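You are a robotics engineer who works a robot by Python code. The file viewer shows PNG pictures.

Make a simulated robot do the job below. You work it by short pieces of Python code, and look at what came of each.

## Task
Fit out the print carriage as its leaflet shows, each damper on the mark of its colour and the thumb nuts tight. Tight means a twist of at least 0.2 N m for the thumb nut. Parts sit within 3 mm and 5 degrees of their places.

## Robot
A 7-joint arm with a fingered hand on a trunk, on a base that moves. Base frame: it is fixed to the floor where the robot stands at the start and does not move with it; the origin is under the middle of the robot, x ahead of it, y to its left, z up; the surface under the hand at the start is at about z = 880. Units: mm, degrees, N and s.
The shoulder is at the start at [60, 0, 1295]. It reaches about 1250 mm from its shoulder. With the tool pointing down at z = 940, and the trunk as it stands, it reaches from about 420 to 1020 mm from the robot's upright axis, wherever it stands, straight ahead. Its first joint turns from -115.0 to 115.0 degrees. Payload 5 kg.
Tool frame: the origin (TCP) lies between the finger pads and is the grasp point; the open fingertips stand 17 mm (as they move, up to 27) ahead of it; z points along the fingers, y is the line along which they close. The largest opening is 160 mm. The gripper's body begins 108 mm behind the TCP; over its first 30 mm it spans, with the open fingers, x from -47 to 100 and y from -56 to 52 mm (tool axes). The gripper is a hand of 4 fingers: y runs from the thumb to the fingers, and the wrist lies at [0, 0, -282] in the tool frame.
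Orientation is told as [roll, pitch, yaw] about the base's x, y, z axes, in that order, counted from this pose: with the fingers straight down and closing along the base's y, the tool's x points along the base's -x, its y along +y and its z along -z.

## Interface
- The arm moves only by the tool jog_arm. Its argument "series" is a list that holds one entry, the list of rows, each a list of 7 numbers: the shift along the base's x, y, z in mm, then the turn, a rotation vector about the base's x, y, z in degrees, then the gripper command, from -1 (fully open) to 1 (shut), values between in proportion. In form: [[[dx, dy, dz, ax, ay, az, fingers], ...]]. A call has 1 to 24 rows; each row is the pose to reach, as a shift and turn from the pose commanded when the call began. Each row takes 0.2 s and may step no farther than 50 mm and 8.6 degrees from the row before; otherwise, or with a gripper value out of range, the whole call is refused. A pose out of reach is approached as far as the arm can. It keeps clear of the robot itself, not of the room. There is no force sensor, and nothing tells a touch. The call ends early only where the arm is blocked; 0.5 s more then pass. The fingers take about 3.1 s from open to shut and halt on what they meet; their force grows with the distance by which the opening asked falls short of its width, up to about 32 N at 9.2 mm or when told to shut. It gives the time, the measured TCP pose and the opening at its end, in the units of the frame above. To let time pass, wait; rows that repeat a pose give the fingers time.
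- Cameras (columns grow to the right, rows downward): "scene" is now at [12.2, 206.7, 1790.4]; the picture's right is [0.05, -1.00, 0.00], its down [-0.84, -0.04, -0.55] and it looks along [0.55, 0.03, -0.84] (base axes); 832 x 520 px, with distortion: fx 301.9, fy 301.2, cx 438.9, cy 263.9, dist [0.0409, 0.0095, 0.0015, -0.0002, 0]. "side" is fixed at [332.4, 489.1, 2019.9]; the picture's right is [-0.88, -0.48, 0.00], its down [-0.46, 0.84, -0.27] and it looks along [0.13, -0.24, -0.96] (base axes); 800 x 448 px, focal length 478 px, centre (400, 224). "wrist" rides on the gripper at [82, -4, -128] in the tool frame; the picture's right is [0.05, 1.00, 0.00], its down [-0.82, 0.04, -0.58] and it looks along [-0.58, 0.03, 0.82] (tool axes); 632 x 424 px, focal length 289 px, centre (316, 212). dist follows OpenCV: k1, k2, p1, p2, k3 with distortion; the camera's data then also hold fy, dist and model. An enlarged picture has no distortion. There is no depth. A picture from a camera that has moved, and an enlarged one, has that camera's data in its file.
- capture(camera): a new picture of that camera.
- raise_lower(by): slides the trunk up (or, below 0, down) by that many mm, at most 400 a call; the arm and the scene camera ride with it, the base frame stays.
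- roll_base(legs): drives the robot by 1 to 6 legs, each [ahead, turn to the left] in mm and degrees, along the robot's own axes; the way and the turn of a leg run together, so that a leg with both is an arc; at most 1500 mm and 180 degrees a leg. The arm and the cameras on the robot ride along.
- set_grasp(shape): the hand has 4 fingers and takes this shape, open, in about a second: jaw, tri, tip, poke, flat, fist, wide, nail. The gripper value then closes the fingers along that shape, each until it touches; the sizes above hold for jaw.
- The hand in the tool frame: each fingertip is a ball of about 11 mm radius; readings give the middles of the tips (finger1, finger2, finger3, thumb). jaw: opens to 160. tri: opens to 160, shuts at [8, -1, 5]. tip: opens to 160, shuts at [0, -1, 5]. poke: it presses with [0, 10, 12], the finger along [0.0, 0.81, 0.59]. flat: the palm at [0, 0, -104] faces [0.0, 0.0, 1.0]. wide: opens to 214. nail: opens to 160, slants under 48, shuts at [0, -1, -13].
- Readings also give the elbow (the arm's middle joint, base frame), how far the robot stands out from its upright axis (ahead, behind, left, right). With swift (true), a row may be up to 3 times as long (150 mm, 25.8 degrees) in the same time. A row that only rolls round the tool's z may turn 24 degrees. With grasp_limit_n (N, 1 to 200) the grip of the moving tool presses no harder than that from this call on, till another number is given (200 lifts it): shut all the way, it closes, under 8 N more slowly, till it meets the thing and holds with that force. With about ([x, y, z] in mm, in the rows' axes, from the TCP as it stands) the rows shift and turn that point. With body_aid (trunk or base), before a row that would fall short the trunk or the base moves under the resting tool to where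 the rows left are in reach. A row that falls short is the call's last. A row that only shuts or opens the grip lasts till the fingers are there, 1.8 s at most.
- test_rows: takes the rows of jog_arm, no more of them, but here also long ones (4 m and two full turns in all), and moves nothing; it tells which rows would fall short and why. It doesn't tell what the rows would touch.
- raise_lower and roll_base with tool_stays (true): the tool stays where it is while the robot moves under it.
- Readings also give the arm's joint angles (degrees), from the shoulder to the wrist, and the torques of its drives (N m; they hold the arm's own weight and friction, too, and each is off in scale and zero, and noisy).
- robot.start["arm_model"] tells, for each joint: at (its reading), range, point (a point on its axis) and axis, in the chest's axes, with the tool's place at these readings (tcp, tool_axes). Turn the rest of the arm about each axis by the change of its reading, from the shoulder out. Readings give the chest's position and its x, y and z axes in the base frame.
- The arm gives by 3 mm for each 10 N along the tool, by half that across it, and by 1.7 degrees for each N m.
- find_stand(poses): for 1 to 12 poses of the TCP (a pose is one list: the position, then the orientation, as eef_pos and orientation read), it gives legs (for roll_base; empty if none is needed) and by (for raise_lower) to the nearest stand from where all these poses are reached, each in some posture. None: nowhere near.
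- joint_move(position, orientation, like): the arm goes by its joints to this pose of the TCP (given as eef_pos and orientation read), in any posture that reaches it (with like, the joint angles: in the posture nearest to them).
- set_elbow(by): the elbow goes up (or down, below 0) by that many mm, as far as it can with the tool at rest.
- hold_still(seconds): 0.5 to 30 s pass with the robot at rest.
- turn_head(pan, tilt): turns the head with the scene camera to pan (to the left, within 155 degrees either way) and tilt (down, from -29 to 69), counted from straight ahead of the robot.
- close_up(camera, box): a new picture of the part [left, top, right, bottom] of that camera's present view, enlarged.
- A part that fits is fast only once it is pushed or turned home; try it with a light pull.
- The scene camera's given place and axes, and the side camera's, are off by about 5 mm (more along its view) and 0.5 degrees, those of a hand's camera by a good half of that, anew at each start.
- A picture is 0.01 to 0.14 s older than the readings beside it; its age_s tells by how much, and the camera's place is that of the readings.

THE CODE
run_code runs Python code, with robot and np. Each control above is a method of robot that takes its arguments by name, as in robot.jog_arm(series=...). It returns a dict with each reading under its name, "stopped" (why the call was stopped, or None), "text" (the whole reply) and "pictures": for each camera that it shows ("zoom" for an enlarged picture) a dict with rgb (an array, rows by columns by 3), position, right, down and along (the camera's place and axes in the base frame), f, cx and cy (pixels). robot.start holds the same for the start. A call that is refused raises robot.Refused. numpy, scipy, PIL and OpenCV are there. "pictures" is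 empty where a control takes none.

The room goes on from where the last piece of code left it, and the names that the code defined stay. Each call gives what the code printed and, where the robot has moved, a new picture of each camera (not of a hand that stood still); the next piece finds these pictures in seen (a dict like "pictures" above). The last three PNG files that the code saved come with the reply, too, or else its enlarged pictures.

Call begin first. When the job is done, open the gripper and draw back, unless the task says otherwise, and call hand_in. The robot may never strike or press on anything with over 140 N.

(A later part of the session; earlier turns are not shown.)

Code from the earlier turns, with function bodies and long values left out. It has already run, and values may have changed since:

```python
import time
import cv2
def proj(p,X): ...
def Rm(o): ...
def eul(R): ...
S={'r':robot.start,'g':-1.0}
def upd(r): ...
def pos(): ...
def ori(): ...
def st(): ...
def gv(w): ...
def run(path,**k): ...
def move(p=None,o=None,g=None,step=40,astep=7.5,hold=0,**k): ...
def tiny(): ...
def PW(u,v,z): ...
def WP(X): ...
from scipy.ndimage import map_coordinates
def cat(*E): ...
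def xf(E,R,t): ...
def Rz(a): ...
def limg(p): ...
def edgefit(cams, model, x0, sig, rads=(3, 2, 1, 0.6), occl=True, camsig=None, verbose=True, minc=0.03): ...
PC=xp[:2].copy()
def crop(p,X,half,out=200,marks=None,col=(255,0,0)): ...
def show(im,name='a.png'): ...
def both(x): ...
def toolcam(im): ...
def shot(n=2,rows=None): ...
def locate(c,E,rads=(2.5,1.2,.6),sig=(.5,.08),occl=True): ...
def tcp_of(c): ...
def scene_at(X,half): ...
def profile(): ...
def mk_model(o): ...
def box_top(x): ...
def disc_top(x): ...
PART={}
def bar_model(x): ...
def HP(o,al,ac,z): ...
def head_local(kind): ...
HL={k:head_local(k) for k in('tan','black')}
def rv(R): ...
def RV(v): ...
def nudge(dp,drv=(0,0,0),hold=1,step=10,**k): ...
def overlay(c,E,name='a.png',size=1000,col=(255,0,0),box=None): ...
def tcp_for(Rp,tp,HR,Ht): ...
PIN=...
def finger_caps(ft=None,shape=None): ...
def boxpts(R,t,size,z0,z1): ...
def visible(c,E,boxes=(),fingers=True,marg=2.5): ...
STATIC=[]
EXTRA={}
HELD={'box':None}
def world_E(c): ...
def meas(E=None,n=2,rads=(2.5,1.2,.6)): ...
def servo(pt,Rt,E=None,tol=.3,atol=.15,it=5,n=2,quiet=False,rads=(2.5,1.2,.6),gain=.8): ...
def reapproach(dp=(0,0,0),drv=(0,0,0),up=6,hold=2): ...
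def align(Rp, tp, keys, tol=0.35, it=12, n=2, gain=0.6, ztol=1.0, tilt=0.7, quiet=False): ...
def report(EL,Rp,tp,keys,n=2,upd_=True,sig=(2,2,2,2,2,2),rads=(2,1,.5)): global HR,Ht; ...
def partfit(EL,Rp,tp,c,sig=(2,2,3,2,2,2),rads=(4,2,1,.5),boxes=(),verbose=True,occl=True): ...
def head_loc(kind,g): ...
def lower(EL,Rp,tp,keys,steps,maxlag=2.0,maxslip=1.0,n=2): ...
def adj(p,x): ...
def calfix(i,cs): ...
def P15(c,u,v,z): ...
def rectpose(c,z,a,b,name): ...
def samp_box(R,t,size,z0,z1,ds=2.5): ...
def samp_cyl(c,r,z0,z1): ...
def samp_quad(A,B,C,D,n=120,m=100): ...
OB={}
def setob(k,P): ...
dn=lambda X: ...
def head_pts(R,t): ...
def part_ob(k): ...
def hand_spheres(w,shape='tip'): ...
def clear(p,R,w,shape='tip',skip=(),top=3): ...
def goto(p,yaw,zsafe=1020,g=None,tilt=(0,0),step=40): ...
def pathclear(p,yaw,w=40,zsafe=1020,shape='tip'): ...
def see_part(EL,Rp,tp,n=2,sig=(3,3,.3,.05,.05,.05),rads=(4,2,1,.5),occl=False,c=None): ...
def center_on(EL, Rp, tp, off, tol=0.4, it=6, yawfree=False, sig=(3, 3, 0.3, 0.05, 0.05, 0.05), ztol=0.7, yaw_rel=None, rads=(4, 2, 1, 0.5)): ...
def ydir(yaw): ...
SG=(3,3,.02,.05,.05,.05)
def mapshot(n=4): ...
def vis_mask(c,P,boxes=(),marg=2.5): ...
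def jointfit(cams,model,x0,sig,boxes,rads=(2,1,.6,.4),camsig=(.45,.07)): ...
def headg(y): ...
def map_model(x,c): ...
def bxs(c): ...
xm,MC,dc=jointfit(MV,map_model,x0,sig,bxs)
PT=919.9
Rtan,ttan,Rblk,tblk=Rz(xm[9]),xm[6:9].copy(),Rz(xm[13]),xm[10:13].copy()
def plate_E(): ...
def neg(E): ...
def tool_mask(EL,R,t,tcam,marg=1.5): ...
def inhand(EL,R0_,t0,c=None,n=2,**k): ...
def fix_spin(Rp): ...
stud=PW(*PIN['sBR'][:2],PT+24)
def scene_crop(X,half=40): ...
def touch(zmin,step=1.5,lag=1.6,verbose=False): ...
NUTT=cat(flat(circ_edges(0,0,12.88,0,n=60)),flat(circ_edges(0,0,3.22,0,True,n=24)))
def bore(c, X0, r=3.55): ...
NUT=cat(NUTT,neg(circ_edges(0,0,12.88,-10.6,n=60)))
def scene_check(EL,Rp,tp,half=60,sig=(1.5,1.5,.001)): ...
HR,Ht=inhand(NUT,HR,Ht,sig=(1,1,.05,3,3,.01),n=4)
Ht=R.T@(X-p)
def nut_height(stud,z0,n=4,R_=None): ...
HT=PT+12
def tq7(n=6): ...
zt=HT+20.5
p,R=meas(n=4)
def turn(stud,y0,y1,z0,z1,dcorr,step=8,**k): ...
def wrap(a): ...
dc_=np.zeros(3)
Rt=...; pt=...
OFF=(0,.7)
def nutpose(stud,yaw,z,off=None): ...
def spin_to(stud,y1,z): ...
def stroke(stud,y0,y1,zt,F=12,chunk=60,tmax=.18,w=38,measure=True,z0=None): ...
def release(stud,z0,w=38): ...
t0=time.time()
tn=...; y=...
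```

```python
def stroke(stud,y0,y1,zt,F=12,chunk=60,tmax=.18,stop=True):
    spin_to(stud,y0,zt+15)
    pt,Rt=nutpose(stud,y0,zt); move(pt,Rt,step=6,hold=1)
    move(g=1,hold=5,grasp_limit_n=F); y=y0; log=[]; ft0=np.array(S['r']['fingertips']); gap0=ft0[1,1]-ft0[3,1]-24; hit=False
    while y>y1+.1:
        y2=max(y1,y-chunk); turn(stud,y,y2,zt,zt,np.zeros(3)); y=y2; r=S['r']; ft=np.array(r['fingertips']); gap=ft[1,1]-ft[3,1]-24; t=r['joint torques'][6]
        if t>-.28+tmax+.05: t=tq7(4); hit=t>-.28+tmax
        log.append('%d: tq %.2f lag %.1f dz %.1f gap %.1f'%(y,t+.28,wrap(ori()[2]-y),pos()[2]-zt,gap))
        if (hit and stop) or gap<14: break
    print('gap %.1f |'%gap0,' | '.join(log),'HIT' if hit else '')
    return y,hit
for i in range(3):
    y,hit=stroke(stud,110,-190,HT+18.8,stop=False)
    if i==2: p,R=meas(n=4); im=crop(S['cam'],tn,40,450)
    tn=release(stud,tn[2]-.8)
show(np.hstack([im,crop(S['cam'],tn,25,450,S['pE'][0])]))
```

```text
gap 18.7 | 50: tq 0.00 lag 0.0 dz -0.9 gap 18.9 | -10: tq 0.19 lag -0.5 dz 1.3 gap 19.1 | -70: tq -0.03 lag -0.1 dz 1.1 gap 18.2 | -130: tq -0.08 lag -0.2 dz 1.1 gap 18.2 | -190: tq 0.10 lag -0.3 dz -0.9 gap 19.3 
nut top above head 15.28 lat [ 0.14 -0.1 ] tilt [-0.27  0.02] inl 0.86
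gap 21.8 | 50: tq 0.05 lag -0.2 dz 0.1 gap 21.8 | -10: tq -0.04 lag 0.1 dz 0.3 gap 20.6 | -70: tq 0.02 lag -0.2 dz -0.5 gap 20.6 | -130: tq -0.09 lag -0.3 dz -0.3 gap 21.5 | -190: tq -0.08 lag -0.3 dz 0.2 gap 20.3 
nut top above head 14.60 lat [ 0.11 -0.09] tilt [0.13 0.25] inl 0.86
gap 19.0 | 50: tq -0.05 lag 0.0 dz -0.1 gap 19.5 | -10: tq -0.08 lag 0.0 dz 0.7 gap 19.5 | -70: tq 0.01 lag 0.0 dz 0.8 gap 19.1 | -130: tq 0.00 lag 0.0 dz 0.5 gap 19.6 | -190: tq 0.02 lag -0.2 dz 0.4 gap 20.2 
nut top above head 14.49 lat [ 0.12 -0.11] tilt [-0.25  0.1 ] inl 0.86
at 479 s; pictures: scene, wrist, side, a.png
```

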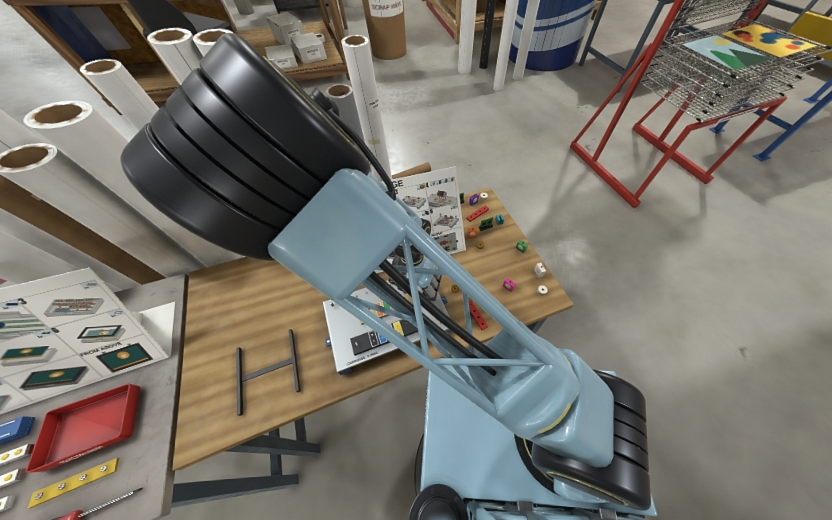

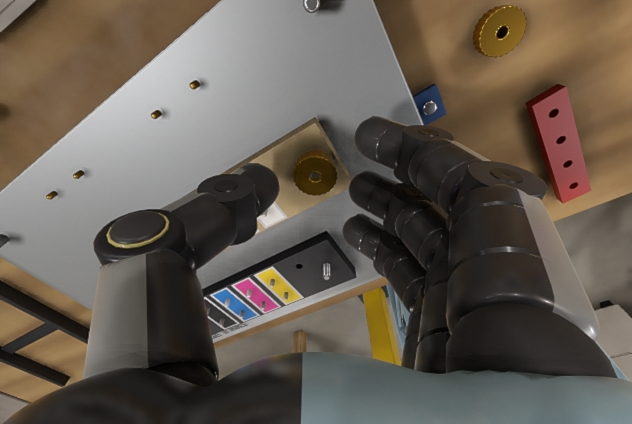

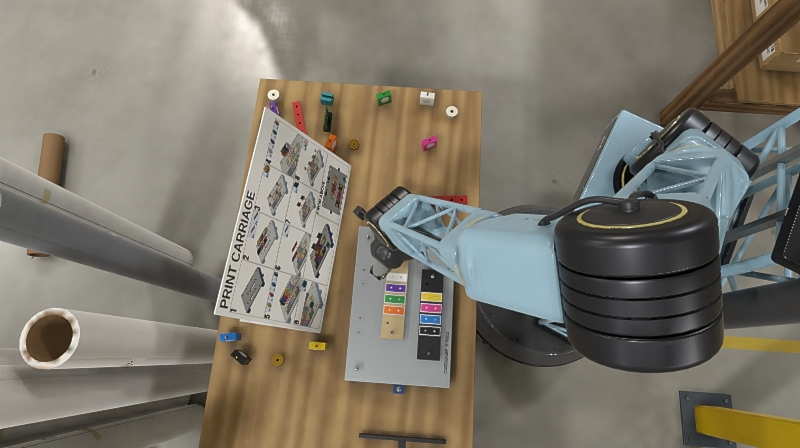

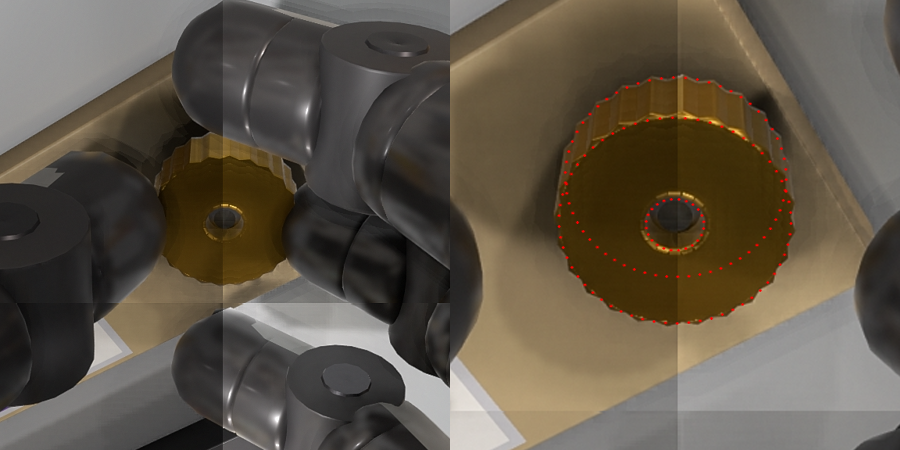

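```python
def nut_height(stud,z0,n=4):
    p,R=meas(n=n); c=S['cam']; tp=np.r_[stud[:2],z0]
    Rn,tn=partfit(NUTT,np.eye(3),tp,c,sig=(.02,.02,5,.02,.02,.01),rads=(3,2,1,.6),verbose=False)
    print('nut top above head %.2f'%(tn[2]-HT),'inl %.2f'%S['pinf']['inl']); return tn
tn=nut_height(stud,tn[2])
for i in range(2):
    y,hit=stroke(stud,110,-190,HT+18.3,stop=False)
    if i==1: p,R=meas(n=4); im=crop(S['cam'],tn,40,450)
    tn=release(stud,tn[2]-.8)
show(np.hstack([im,crop(S['cam'],tn,25,450,S['pE'][0])]))
```

```text
nut top above head 14.23 inl 0.79
gap 20.3 | 50: tq 0.10 lag 0.0 dz 0.8 gap 21.2 | -10: tq -0.02 lag 0.0 dz 0.6 gap 19.7 | -70: tq 0.02 lag 0.0 dz 1.1 gap 20.3 | -130: tq -0.05 lag 0.5 dz 1.8 gap 19.4 | -190: tq 0.03 lag 0.2 dz 0.3 gap 20.5 
nut top above head 14.39 inl 0.76
gap 19.7 | 50: tq 0.12 lag 0.2 dz 1.5 gap 21.1 | -10: tq 0.07 lag 0.2 dz 1.1 gap 20.6 | -70: tq -0.16 lag -0.2 dz 0.6 gap 19.5 | -130: tq 0.15 lag 0.1 dz 1.1 gap 20.2 | -190: tq 0.12 lag -0.2 dz 1.2 gap 20.0 
nut top above head 14.33 inl 0.77
at 534 s; pictures: scene, wrist, side, a.png
```

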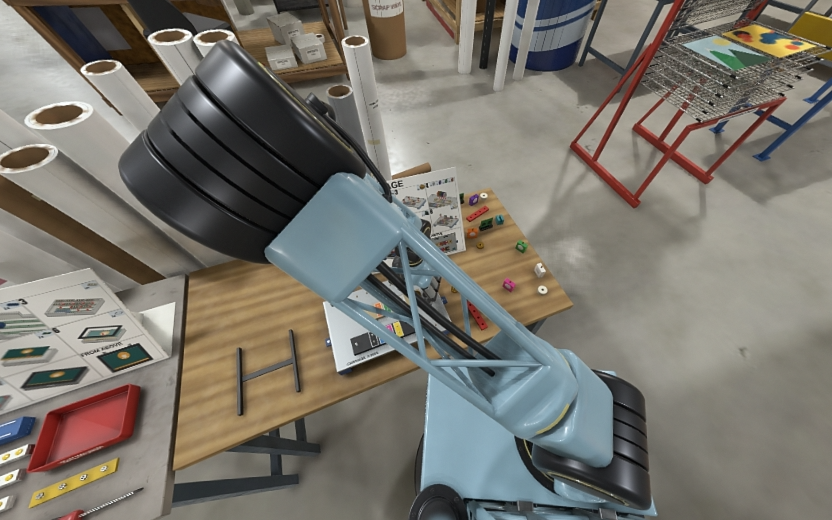

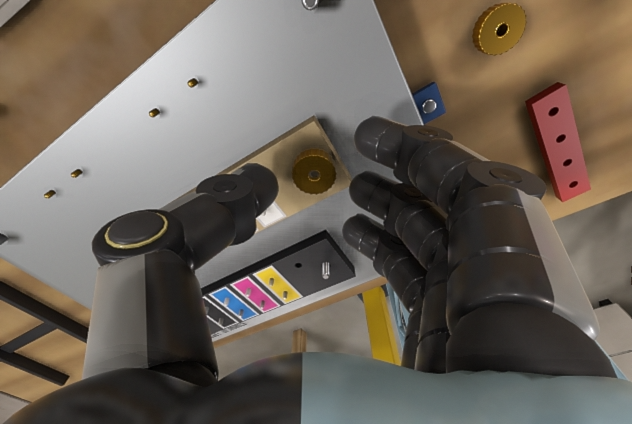

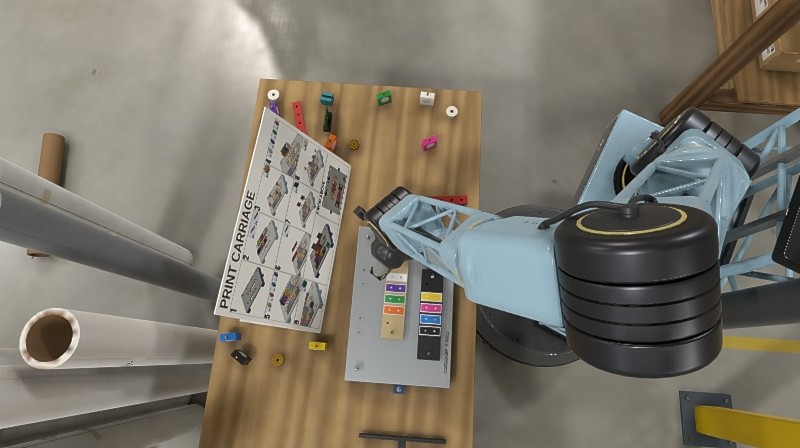

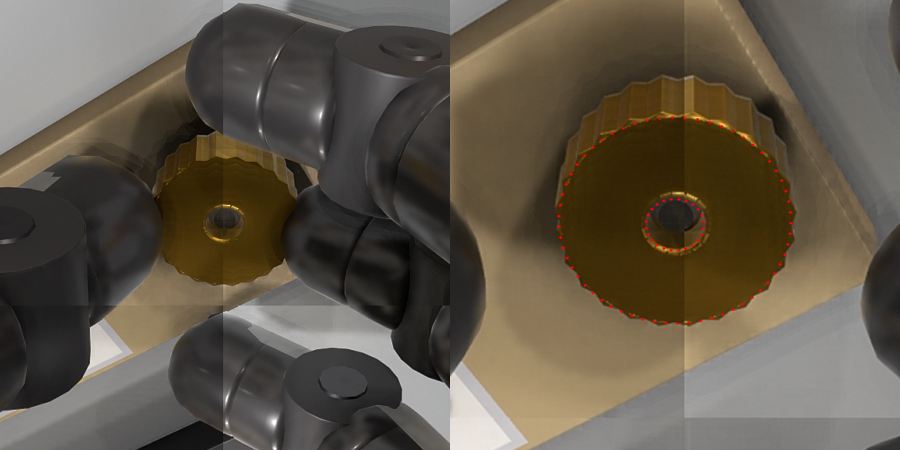

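```python
def knurl(c,tn,N=None,mask=True):
    a=np.radians(np.arange(0,360,.5)); out=[]
    L=limg(c); P0=np.stack([np.cos(a),np.sin(a),0*a],1)
    E=(tn+13.0*P0,np.arange(len(a)),P0); idx=visible(c,E,marg=2.0)[1] if mask else E[1]
    far=((c['position']-tn)[:2]@P0[:,:2].T)/np.linalg.norm((c['position']-tn)[:2])
    rs=np.arange(12.3,13.7,.1)
    V=np.stack([np.stack([map_coordinates(L[...,k],(proj(c,tn+r*P0)-.5).T[::-1],order=1) for k in range(3)],-1) for r in rs]).mean(0)
    yel=V[:,0]-V[:,2]; sel=np.zeros(len(a),bool); sel[idx]=True; sel&=far<-.1
    from scipy.ndimage import gaussian_filter1d as gf
    w=sel*1.; s=(yel-gf(yel*w,16,mode='wrap')/(gf(w,16,mode='wrap')+1e-6))*w
    if N is None: return {n:round(abs((s*np.exp(-1j*n*a)).sum())/sel.sum(),4) for n in range(18,34)}
    z=(s*np.exp(1j*N*a)).sum()/sel.sum(); return np.degrees(np.angle(z))/N,abs(z)
print(knurl(S['cam'],tn))
nudge([0,0,30],step=20); upd(robot.set_grasp(shape='tip')); S['g']=-1; move(g=gv(38),hold=1)
def clear_hold(p,yaw,w,skip=(),top=2):
    # with the idle fingers let down, as they are while the pinch holds something
    R=Rm([0,0,yaw]) if np.isscalar(yaw) else yaw; out=[]
    ft=np.array([[30,96,5],[0,w/2+10.3,7],[-30,96,5],[0,-(w/2+13),5.5]]); C=np.vstack([finger_caps(ft,'tip'),hand_spheres(w)]); X=np.array(p)+C[:,:3]@R.T
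    for k,T_ in OB.items():
        if k not in skip: out.append((round(float((T_.query(X,distance_upper_bound=120)[0]-C[:,3]).min()),1),k))
    return sorted(out)[:top]
print([(y,clear_hold(np.r_[stud[:2],HT+18.5],y,22,['sBR'],1)[0]) for y in range(130,-200,-15)])
tiny()
```

```text
{18: np.float64(0.0033), 19: np.float64(0.0052), 20: np.float64(0.0029), 21: np.float64(0.0083), 22: np.float64(0.0053), 23: np.float64(0.0302), 24: np.float64(0.0397), 25: np.float64(0.0222), 26: np.float64(0.0024), 27: np.float64(0.0093), 28: np.float64(0.0007), 29: np.float64(0.0065), 30: np.float64(0.0018), 31: np.float64(0.004), 32: np.float64(0.001), 33: np.float64(0.004)}
[(130, (-0.8, 'tan')), (115, (-0.8, 'tan')), (100, (-0.8, 'sFR')), (85, (-0.8, 'tan')), (70, (-4.5, 'sFR')), (55, (-0.3, 'tan')), (40, (-2.8, 'tan')), (25, (-0.3, 'tan')), (10, (-4.4, 'tan')), (-5, (-0.6, 'tan')), (-20, (-0.5, 'tan')), (-35, (-0.8, 'tan')), (-50, (-0.8, 'tan')), (-65, (-0.8, 'tan')), (-80, (-0.8, 'tan')), (-95, (-0.7, 'tan')), (-110, (-0.8, 'tan')), (-125, (-0.8, 'tan')), (-140, (-0.8, 'tan')), (-155, (-0.8, 'tan')), (-170, (-0.8, 'tan')), (-185, (-0.8, 'tan'))]
at 539 s; pictures: scene, wrist, side, t.png
```

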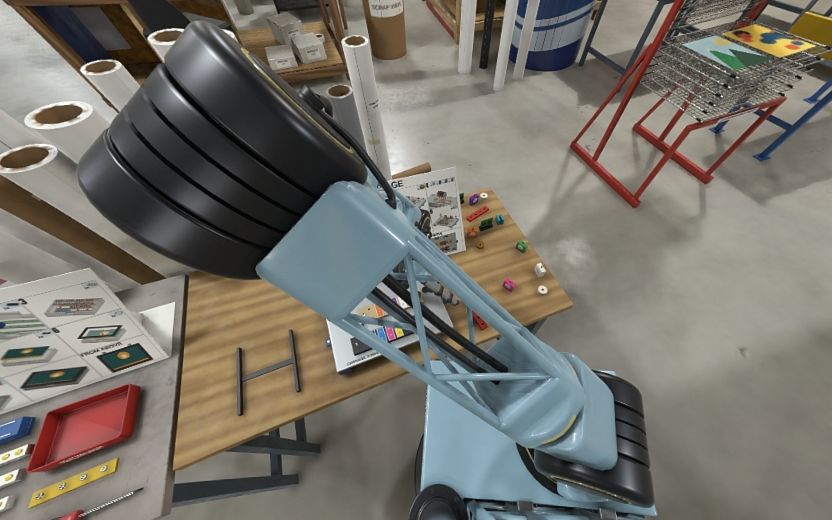

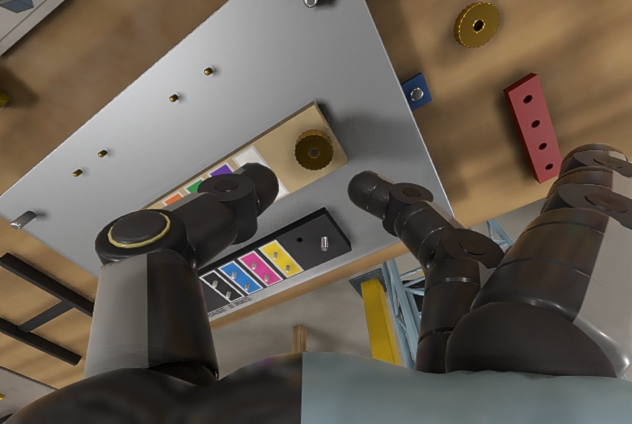

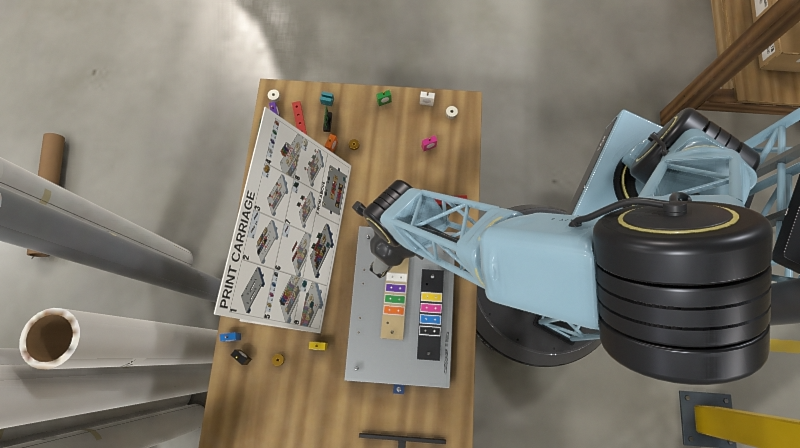

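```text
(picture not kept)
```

```python
def tighten(stud,y0,y1,zt,ztop,step=5,F=200,w=38,off=(0,-.3),g=1):
    global OFF; O=OFF; OFF=off
    spin_to(stud,y0,zt+18); pt,Rt=nutpose(stud,y0,zt); move(pt,Rt,step=6,hold=1)
    servo(pt,Rt,tol=.45,atol=1,it=3,quiet=True); dcorr=S['cp']-pt; dcorr[2]=0
    move(g=g,hold=6,grasp_limit_n=F); tn=np.r_[stud[:2],ztop]; y=y0; ph0=None; tot=0; rows=[]
    while True:
        r=S['r']; ft=np.array(r['fingertips']); p,R=meas(n=2); ph,amp=knurl(S['cam'],tn,24)
        if ph0 is not None: d=(ph-ph0+step/2+7.5)%15-7.5-step/2; tot+=d
        ph0=ph; gap=ft[1,1]-ft[3,1]-24
        print('%d nut %.1f (%.3f) tq %.2f lag %.2f z %.1f gap %.1f'%(y,tot,amp,r['joint torques'][6]+.28,wrap(eul(R)[2]-y),p[2]-HT,gap))
        if y<=y1+.1 or gap<13: break
        turn(stud,y,y-step,zt,zt,dcorr); y-=step
    OFF=O
ztop=HT+14.3
tighten(stud,-45,-125,HT+18.3,ztop)
show(crop(S['cam'],np.r_[stud[:2],ztop],40,450))
```

```text
-45 nut 0.0 (0.042) tq 0.02 lag -0.46 z 18.3 gap 21.8
-50 nut 0.0 (0.043) tq -0.09 lag -0.07 z 18.2 gap 20.0
-55 nut 0.7 (0.041) tq 0.05 lag -0.22 z 18.2 gap 18.9
-60 nut 0.7 (0.042) tq -0.05 lag -0.39 z 18.0 gap 17.3
-65 nut 0.7 (0.044) tq 0.23 lag 0.10 z 18.0 gap 17.3
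-70 nut 0.4 (0.044) tq 0.11 lag 0.03 z 18.1 gap 17.3
-75 nut -1.3 (0.047) tq 0.19 lag 0.30 z 18.3 gap 17.3
-80 nut -6.2 (0.049) tq 0.20 lag 0.31 z 18.5 gap 17.3
-85 nut -10.2 (0.050) tq 0.46 lag 0.37 z 18.7 gap 17.3
-90 nut -14.5 (0.046) tq 0.39 lag 0.51 z 18.8 gap 17.3
-95 nut -18.9 (0.035) tq 0.18 lag 0.56 z 18.8 gap 17.3
-100 nut -23.2 (0.040) tq 0.35 lag 0.76 z 19.0 gap 17.3
-105 nut -27.4 (0.033) tq 0.21 lag 0.43 z 19.1 gap 17.3
-110 nut -31.8 (0.031) tq 0.15 lag 0.52 z 19.1 gap 17.3
-115 nut -35.3 (0.036) tq 0.44 lag 0.54 z 19.4 gap 17.3
-120 nut -39.7 (0.028) tq 0.40 lag 0.85 z 19.2 gap 17.3
-125 nut -44.1 (0.031) tq 0.47 lag 0.66 z 19.1 gap 17.3
at 556 s; pictures: scene, wrist, side, a.png
```

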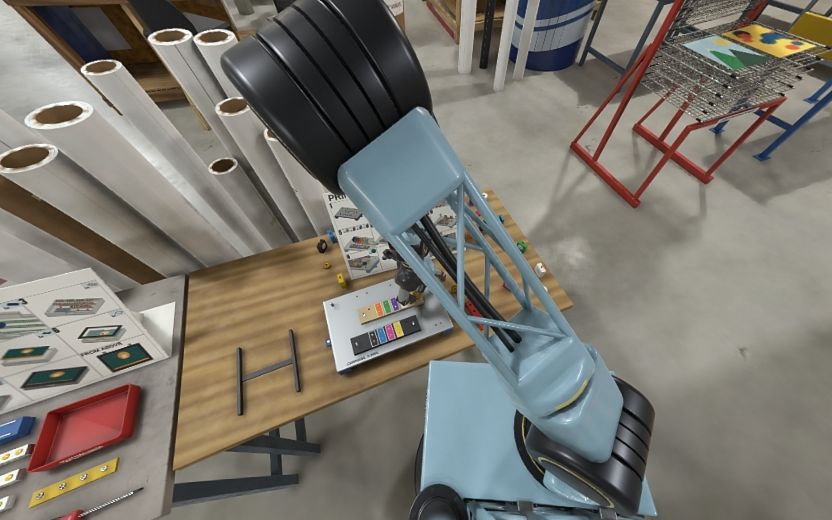

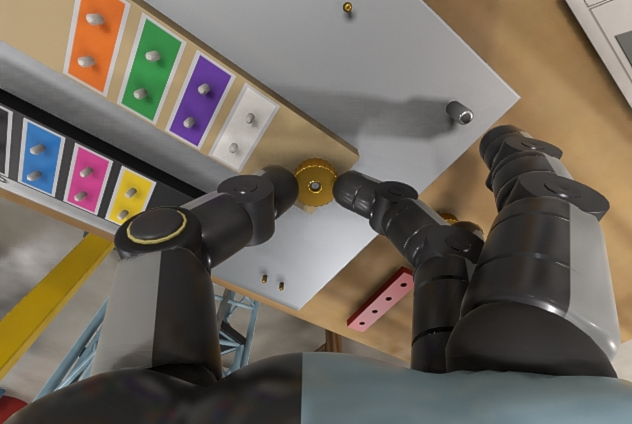

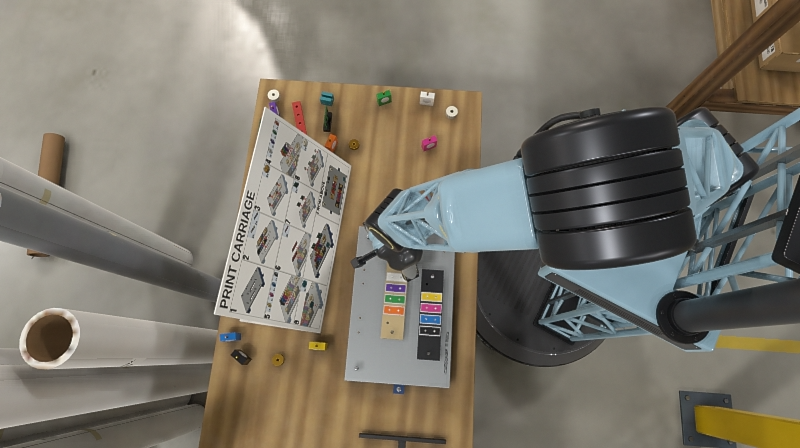

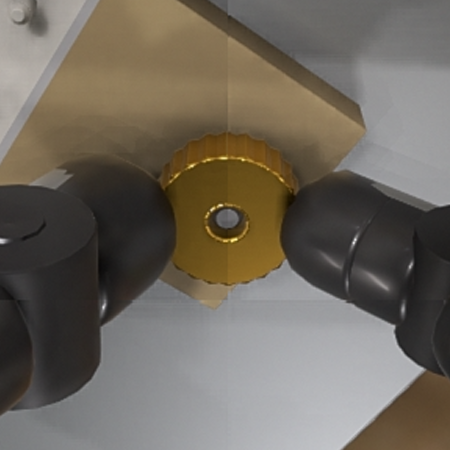

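```python
a=tq7(10); p,R=meas(); print('loaded',a,wrap(eul(R)[2]+125),knurl(S['cam'],np.r_[stud[:2],ztop],24))
move(g=gv(38),hold=4); b=tq7(10); p,R=meas(); print('free',b,wrap(eul(R)[2]+125),knurl(S['cam'],np.r_[stud[:2],ztop],24),'twist',a-b)
nudge([0,0,18]); tn=nut_height(stud,ztop)
def nut_done(name,k):
    X=PW(*PIN[k][:2],HT+14.3); PART[name]=np.r_[X,13,3]; setob(name,samp_cyl(X,13.3,HT,HT+14.3)); STATIC.append((np.eye(3),X,(26,26),-14,0))
nut_done('nut2','sBR')
nudge([0,0,40],step=20); upd(robot.set_grasp(shape='nail')); S['g']=-1; move(g=gv(38),hold=1)
TZ=880.7
for k in PART:
    if k in ('pink','green','white','orange','roller2','bar1','blue','blackd','yellow','purple','roller1','bar2'): PART[k][2]-=1.0; part_ob(k)
PART['nut3'][:3]=xm[34:37]
for k in ('nut1','nut3','nut4'):
    PART[k][2]=894.2; part_ob(k)
    print(k,[(y,*clear(np.r_[PART[k][:2],878.5],y,38,'nail',skip=[k],top=1)[0]) for y in range(-180,180,10) if clear(np.r_[PART[k][:2],878.5],y,38,'nail',skip=[k],top=1)[0][0]>3])
tiny()
```

```text
loaded 0.138 0.5335307767408324 (np.float64(1.3673997454209397), np.float64(0.031390113860420066))
free -0.31900000000000006 -0.20302655091484212 (np.float64(1.7332645185676487), np.float64(0.03207642397797213)) twist 0.4570000000000001
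nut top above head 14.34 inl 0.71
nut1 [(50, 15.7, 'leaflet'), (60, 16.7, 'board1'), (70, 7.0, 'board1')]
nut3 [(-100, 9.4, 'plate'), (-90, 5.4, 'leaflet'), (-80, 5.0, 'leaflet'), (-70, 4.9, 'bar1')]
nut4 [(-150, 4.2, 'leaflet'), (-140, 7.7, 'leaflet'), (-130, 6.4, 'leaflet'), (-120, 5.8, 'leaflet'), (0, 8.1, 'leaflet'), (10, 7.4, 'leaflet'), (20, 6.7, 'leaflet'), (30, 7.5, 'leaflet'), (40, 7.7, 'leaflet'), (50, 6.4, 'leaflet'), (60, 5.8, 'leaflet'), (70, 7.1, 'leaflet'), (80, 7.6, 'leaflet')]
at 575 s; pictures: scene, wrist, side, t.png
```

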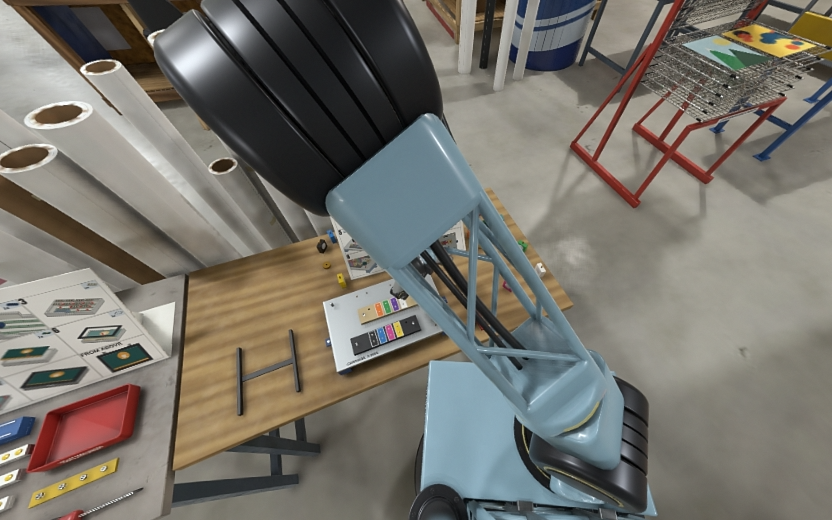

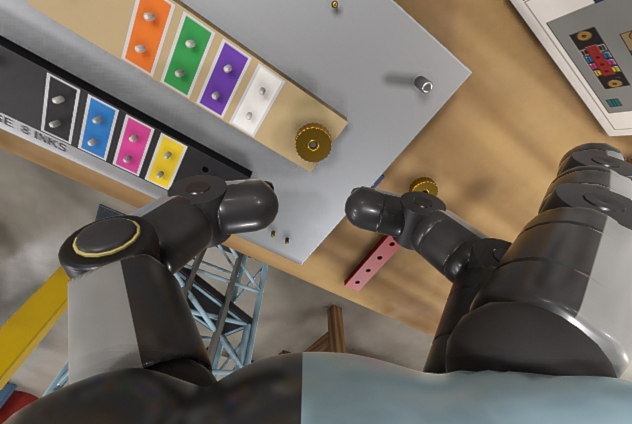

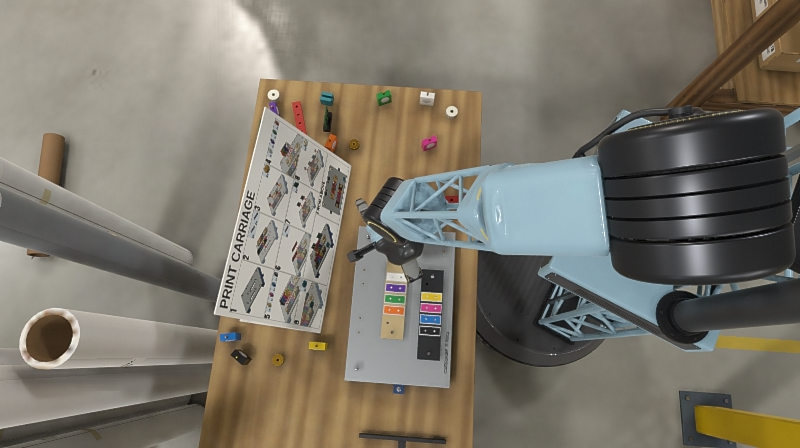

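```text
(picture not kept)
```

```python
def clear_nail(p,yaw,w,skip=(),top=2):
    R=Rm([0,0,yaw]); out=[]
    ft=np.array([[30,96,5],[0,w/2+10.3,-13],[-30,96,5],[0,-(w/2+13),-15]]); C=np.vstack([finger_caps(ft,'nail'),hand_spheres(w,'nail')]); X=np.array(p)+C[:,:3]@R.T
    for k,T_ in OB.items():
        if k not in skip: out.append((round(float((T_.query(X,distance_upper_bound=120)[0]-C[:,3]).min()),1),k))
    return sorted(out)[:top]
def inhand_s(EL,R0_,t0,c=None,n=4,sig=(.3,1,1,2,2,.01),rads=(3,1.5,.8,.5),verbose=True):
    # scale is free, so that depth comes from the prior and not from the apparent size
    c=shot(n) if c is None else c; tcam=toolcam(c); E=tool_mask(EL,R0_,t0,tcam)
    m=lambda x: xf((E[0]*(1+x[6]),E[1],E[2]),RV(x[3:6])@R0_,t0+x[:3])
    x,inf=edgefit([tcam],m,np.zeros(7),[*sig,.05],rads=rads,verbose=False)
    R,t=RV(x[3:6])@R0_,t0+x[:3]; ax=R[:,2]
    if verbose: print('in hand',t,'lean x,y %.1f %.1f'%(np.degrees(ax[0]),np.degrees(ax[1])),'scale %.3f'%x[6],'inl %.2f'%inf['inl'])
    S['tcam']=tcam; S['hE']=m(x); S['hinf']=inf; return R,t
def nail_pick(k,yaw,EL,ELT,w=38,zsafe=1000,F2=10):
    global HR,Ht
    x=PART[k]; z=x[2]
    pc=pathclear(x[:3],yaw,w,zsafe,'nail'); col=min(clear(np.r_[x[:2],h],yaw,w,'nail',skip=[k],top=1)[0] for h in np.arange(879,zsafe,15)); print('clear',pc,col)
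    assert pc[0]>10 and col[0]>2
    goto(np.r_[x[:2],912],yaw,zsafe=zsafe,g=gv(w))
    p,R,Rn,tn=center_on(ELT,np.eye(3),x[:3],ydir(yaw)*.7+[0,0,10],sig=SG,tol=.8,it=3,ztol=2,rads=(6,4,2,1,.5))
    nudge([0,0,-20],step=7)
    p,R,Rn,tn=center_on(ELT,np.eye(3),tn,ydir(yaw)*.7+[0,0,882.5-z],sig=SG,tol=.45,it=5,ztol=1.2)
    p=touch(873,step=1.2,lag=1.4)
    p,R,Rn,tn=see_part(ELT,np.eye(3),tn,sig=SG,n=2); HR=R.T@Rn; Ht=R.T@(tn-p); print('down',p,p-S['cp'],Ht)
    move(g=1,hold=6,grasp_limit_n=5); HR,Ht=inhand_s(EL,HR,Ht,sig=(1,2,.3,2,2,.01))
    nudge([0,0,8],step=8); move(g=1,hold=5,grasp_limit_n=F2); nudge([0,0,16],step=8)
    HR,Ht=inhand_s(EL,HR,Ht); print('w',S['r']['gripper_width']); del OB[k]
    assert S['r']['gripper_width']>15
nail_pick('nut3',-98,NUT,NUTT)
stud=PW(*PIN['sFR'][:2],PT+24.3)
print([(y,clear_nail(np.r_[stud[:2],HT+4],y,20,['sFR'],1)[0]) for y in range(-200,130,15)])
show(crop(S['tcam'],Ht,22,400,S['hE'][0]))
```

```text
clear (59.9, 'nut2') (8.5, 'leaflet')
centred 2 [-0.12  0.19  0.48] dyaw 0.0 part [496.68 176.27 894.21] inl 0.70
centred 2 [-0.41 -0.27 -0.55] dyaw 0.0 part [497.72 177.28 894.21] inl 0.88
down [498.44 176.73 878.06] [-0.83 -0.37  2.59] [ -0.21  -0.17 -16.16]
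in hand [  0.45  -1.06 -16.12] lean x,y 1.7 0.1 scale -0.002 inl 0.95
in hand [  0.55  -0.6  -15.34] lean x,y 1.7 -0.6 scale -0.001 inl 0.92
w 22.3
[(-200, (-0.7, 'plate')), (-185, (-0.6, 'plate')), (-170, (-0.7, 'plate')), (-155, (-0.7, 'plate')), (-140, (-0.6, 'plate')), (-125, (-0.7, 'plate')), (-110, (-10.0, 'nut2')), (-95, (-9.0, 'tan')), (-80, (-9.9, 'nut2')), (-65, (-9.1, 'tan')), (-50, (-9.9, 'tan')), (-35, (-9.2, 'tan')), (-20, (-9.1, 'tan')), (-5, (-9.0, 'black')), (10, (-9.0, 'black')), (25, (-6.8, 'black')), (40, (-8.9, 'black')), (55, (-8.9, 'black')), (70, (-0.6, 'plate')), (85, (2.6, 'black')), (100, (2.6, 'black')), (115, (2.6, 'black'))]
at 590 s; pictures: scene, wrist, side, a.png
```

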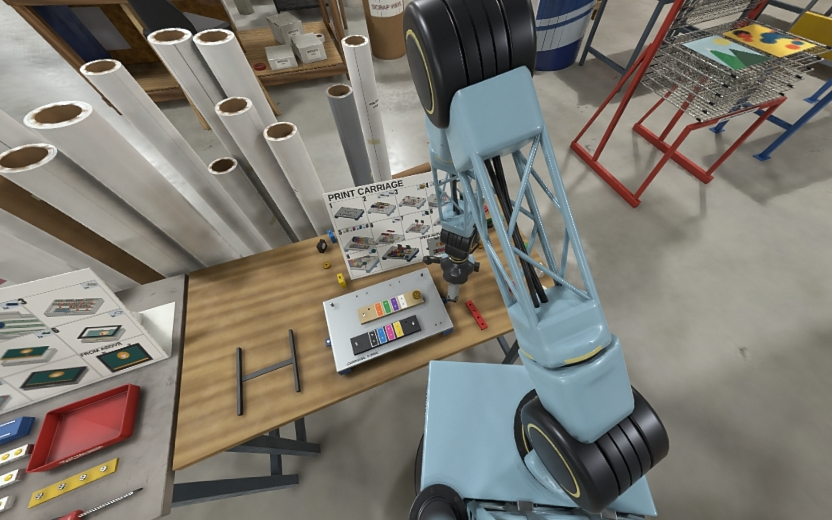

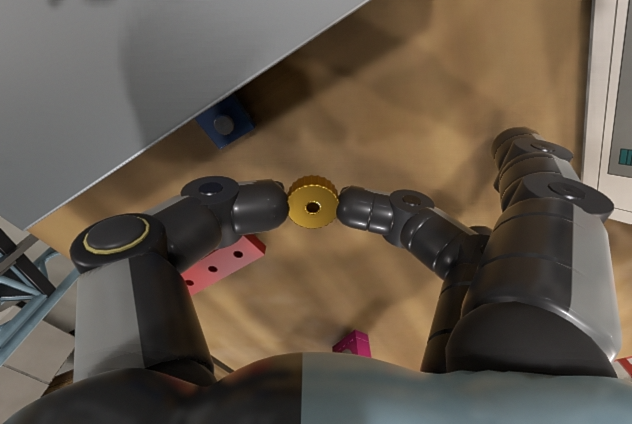

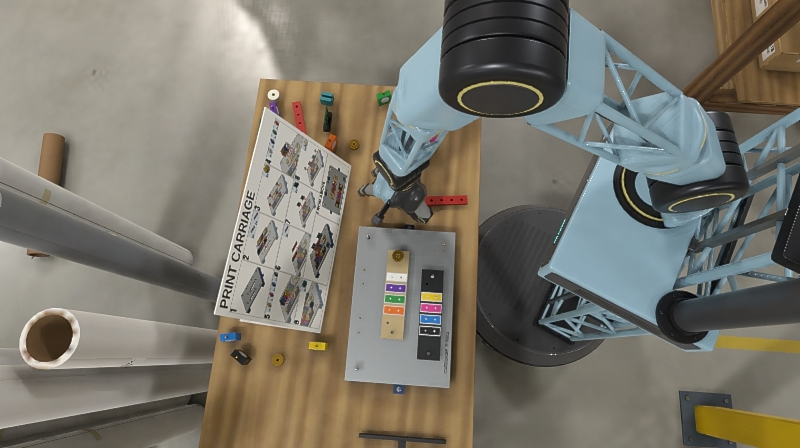

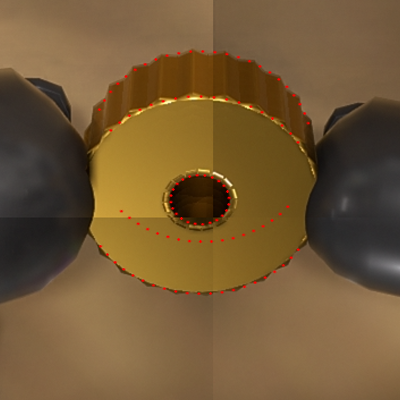

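```python
KN=[(0,0,-14)]
def report_s(EL,Rp,tp,keys,n=2,sig=(.3,.5,.5,2,2,.01)):
    global HR,Ht
    p,R=meas(None,n); R2,t2=inhand_s(EL,HR,Ht,c=S['cam'],verbose=False,sig=sig); keys=np.array(keys,float)
    e=(p+(t2+keys@R2.T)@R.T)-(tp+keys@Rp.T); ea=WP(e+[*PC,0])
    print('off(u,v,z)',ea.ravel(),'rot',rv(R@R2@Rp.T)[:2],'| slip',t2-Ht,'| lag',p-S['cp'],'inl %.2f %.2f'%(S['inf']['inl'],S['hinf']['inl']))
    HR,Ht=R2,t2; return ea,p-S['cp']
def round_place(EL,ELT,stud,yaw,H,depth,zsafe=1000,check=True):
    global HR,Ht
    HELD['box']=((26,26),-H,0); keys=[(0,0,-H)]
    pc=pathclear(stud,yaw,20,zsafe,'nail'); print(pc); assert pc[0]>20
    goto(stud+[0,0,H+Ht[2]+7],yaw,zsafe=zsafe)
    HR,Ht=inhand_s(EL,HR,Ht); Rp=fix_spin(None)
    align(Rp,stud+[0,0,H+3],keys,tol=.5,tilt=1.5,it=4)
    im=None
    if check:
        p,R=meas(n=2); X,im=scene_check(ELT,R@HR,p+R@Ht); d=R.T@(X-p)-Ht
        if np.linalg.norm(d)<2: Ht=Ht+d*.7
    align(Rp,stud+[0,0,H+1.5],keys,tol=.35,tilt=1.5)
    for i in range(8):
        H0=Ht.copy(); nudge([0,0,-2]); e,lag=report_s(EL,Rp,stud+[0,0,H],keys)
        if e[0,2]<-depth+1 or lag[2]>1.6: break
    return e[0,2],im
z,im=round_place(NUT,NUTT,stud,-170,14,6.5)
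if z<-3.5:
    move(g=gv(38),hold=3); HELD['box']=None; nudge([0,0,20]); tn=nut_height(stud,HT+18.4)
show(np.hstack([cv2.resize(im,(643,400)),crop(S['cam'],stud+[0,0,6],25,400,S['pE'][0])]))
```

```text
(55.7, 'sFR')
in hand [  0.55  -0.77 -15.4 ] lean x,y -0.6 -0.1 scale 0.008 inl 0.88
align 2 it True err [ 0.38 -0.2  -0.98] rot [-0.16  0.33  0.16] n 353 inl 0.83
scene shift [ 0.04 -0.05] 51 0.8823529411764706
part shift [ 1.12 -1.66  0.  ] 10 0.7
two-view correction [ 0.65 -0.82  0.62] [0.93 0.93] tool [ 0.49  0.92 -0.63]
align 1 it True err [ 0.   -0.23  0.21] rot [-0.19  0.31  0.18] n 343 inl 0.83
off(u,v,z) [-0.12  0.48 -1.  ] rot [ 1.46 -1.4 ] | slip [-0.05 -0.63 -0.08] | lag [-0.13 -0.85 -0.09] inl 0.84 0.91
off(u,v,z) [-0.38  0.64 -3.32] rot [ 1.15 -1.35] | slip [-0.01 -0.06 -0.03] | lag [-0.04 -0.53 -0.43] inl 0.83 0.87
off(u,v,z) [-0.4   0.53 -5.3 ] rot [ 1.26 -0.82] | slip [-0.    0.13 -0.02] | lag [-0.04 -0.46 -0.43] inl 0.83 0.88
off(u,v,z) [ 0.35  0.38 -7.45] rot [ 0.62 -1.39] | slip [0.1  0.32 0.18] | lag [-0.15 -0.77 -0.4 ] inl 0.84 0.87
nut top above head 18.39 inl 0.73
at 602 s; pictures: scene, wrist, side, a.png
```

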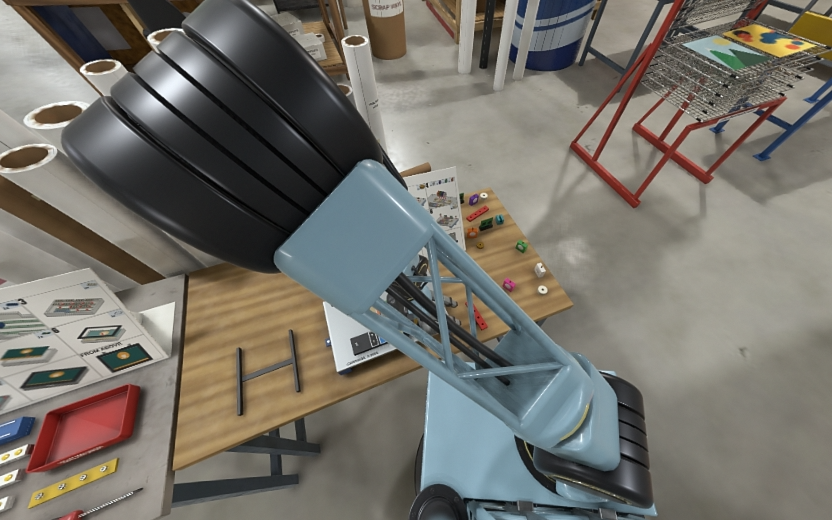

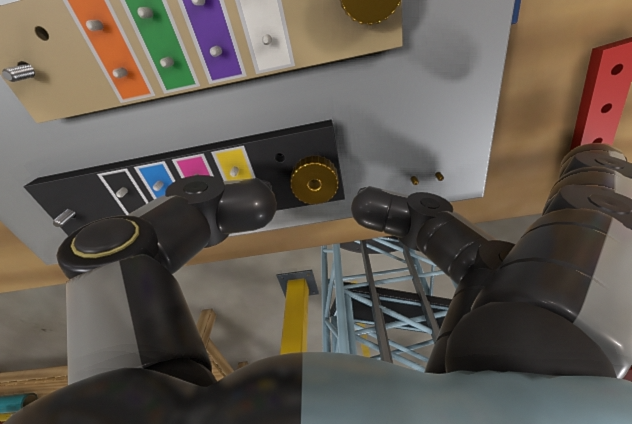

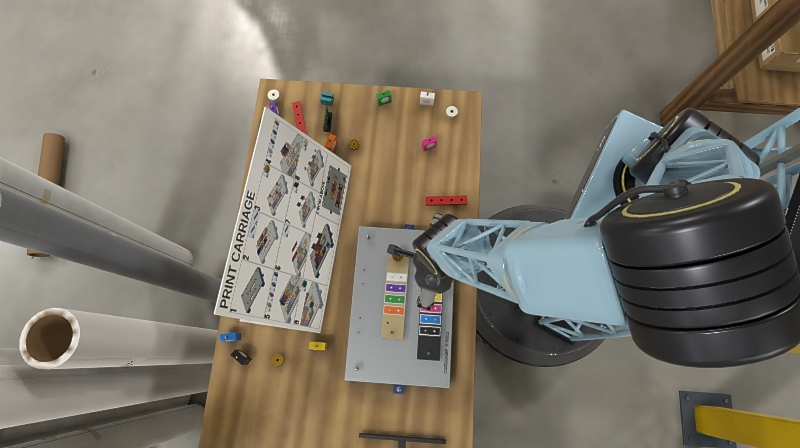

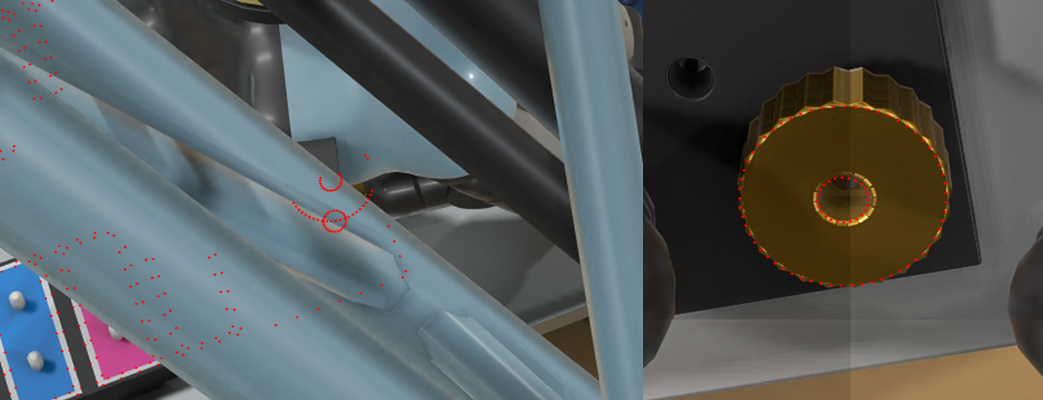

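```python
def rundown(stud,k,y0,y1,n=5):
    nudge([0,0,35],step=20); upd(robot.set_grasp(shape='jaw')); S['g']=-1; move(g=gv(38),hold=1)
    print('open',clear(np.r_[stud[:2],HT+19],y0,38,'jaw',skip=[k,'plate']),clear(np.r_[stud[:2],HT+19],y1,38,'jaw',skip=[k,'plate']))
    print('spin',min(clear(np.r_[stud[:2],HT+34],y,38,'jaw',skip=[k],top=1)[0] for y in np.arange(y1,y0,10)))
    z=HT+18.4
    for i in range(n):
        y,hit=stroke(stud,y0,y1,HT+19.3,F=20,chunk=100,stop=False)
        tn=release(stud,max(z-.8,HT+14.3)); z=tn[2]
        if z<HT+14.55: break
    return tn
tn=rundown(stud,'sFR',110,-190,6)
tiny()
```

```text
open [(0.3, 'black'), (15.6, 'tan'), (19.8, 'kF')] [(-0.3, 'black'), (6.3, 'kF'), (27.3, 'c1')]
spin (8.7, 'black')
gap 20.9 | 10: tq -0.15 lag 0.2 dz 0.1 gap 19.2 | -90: tq -0.11 lag -0.1 dz 0.8 gap 19.2 | -190: tq -0.06 lag -0.1 dz -0.4 gap 18.9 
nut top above head 17.32 inl 0.71
gap 18.5 | 10: tq 0.08 lag 0.1 dz -0.1 gap 19.2 | -90: tq -0.05 lag 0.3 dz 1.0 gap 18.6 | -190: tq -0.04 lag 0.0 dz -0.4 gap 18.2 
nut top above head 16.44 inl 0.72
gap 19.6 | 10: tq -0.05 lag 0.3 dz 0.5 gap 20.4 | -90: tq 0.15 lag 0.1 dz 0.0 gap 19.0 | -190: tq 0.11 lag 0.1 dz 0.6 gap 17.9 
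nut top above head 13.65 inl 0.60
at 677 s; pictures: scene, wrist, side, t.png
```

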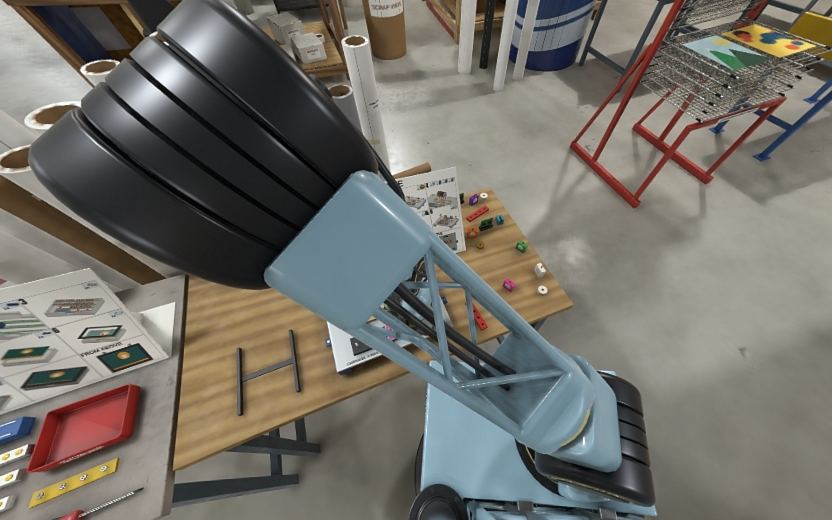

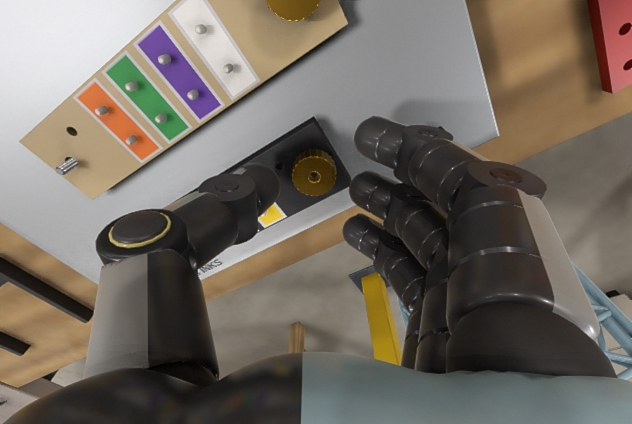

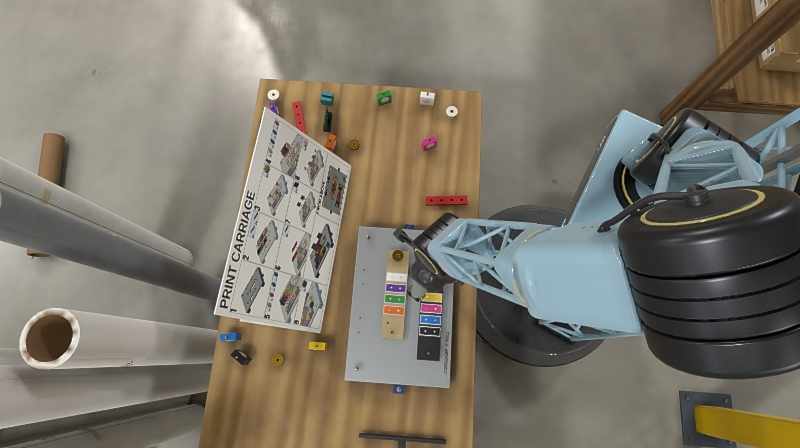

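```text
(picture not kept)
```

```python
print(S['inf']['inl'],S['inf']['dc'])
def refit_heads(c,verbose=True):
    # camera from the plate and its pins, heads free to slide and turn
    global Rtan,ttan,Rblk,tblk
    ex={k:EXTRA.pop(k) for k in('tan','black')}; E0=world_E(c); EXTRA.update(ex)
    others=STATIC[2:]
    def loc(k,R,t):
        E=visible(c,xf(HL[k],R,t),[STATIC[1 if k=='tan' else 0]]+others); return xf((E[0]-t,E[1],E[2]),R.T,np.zeros(3))
    Ea,Eb=loc('tan',Rtan,ttan),loc('black',Rblk,tblk)
    m=lambda x: cat(E0,xf(Ea,Rz(x[2])@Rtan,ttan+[x[0],x[1],0]),xf(Eb,Rz(x[5])@Rblk,tblk+[x[3],x[4],0]))
    x,inf=edgefit([c],m,np.zeros(6),[.5,.5,.25]*2,rads=(2.5,1.2,.6,.4),camsig=(.5,.08),verbose=False)
    Rtan,ttan,Rblk,tblk=Rz(x[2])@Rtan,ttan+[x[0],x[1],0],Rz(x[5])@Rblk,tblk+[x[3],x[4],0]
    EXTRA['tan']=xf(HL['tan'],Rtan,ttan); EXTRA['black']=xf(HL['black'],Rblk,tblk); STATIC[0]=(Rtan,ttan,(199,50),-12,0); STATIC[1]=(Rblk,tblk,(199,50),-12,0)
    if verbose: print('heads',x,'inl %.2f'%inf['inl'],'tan',WP(ttan)[:2],'blk',WP(tblk)[:2],'dc',inf['dc'][0])
refit_heads(shot(4)); tn=nut_height(stud,HT+15.6); print(S['inf']['inl'])
show(np.hstack([overlay(S['cam'],S['E'],None,746)[:500],crop(S['cam'],tn,25,500,S['pE'][0])]))
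```

```text
0.9135135135135135 [[ 1.26 -0.1  -0.42 -0.08  0.04  0.39]]
heads [-0.87 -0.06 -0.51 -0.62  0.45 -0.23] inl 0.96 tan [19.81 16.48] blk [-20.24 -65.7 ] dc [-0.31 -0.24 -0.5  -0.08 -0.04  0.04]
nut top above head 15.98 inl 0.71
0.941952506596306
at 677 s; pictures: a.png
```

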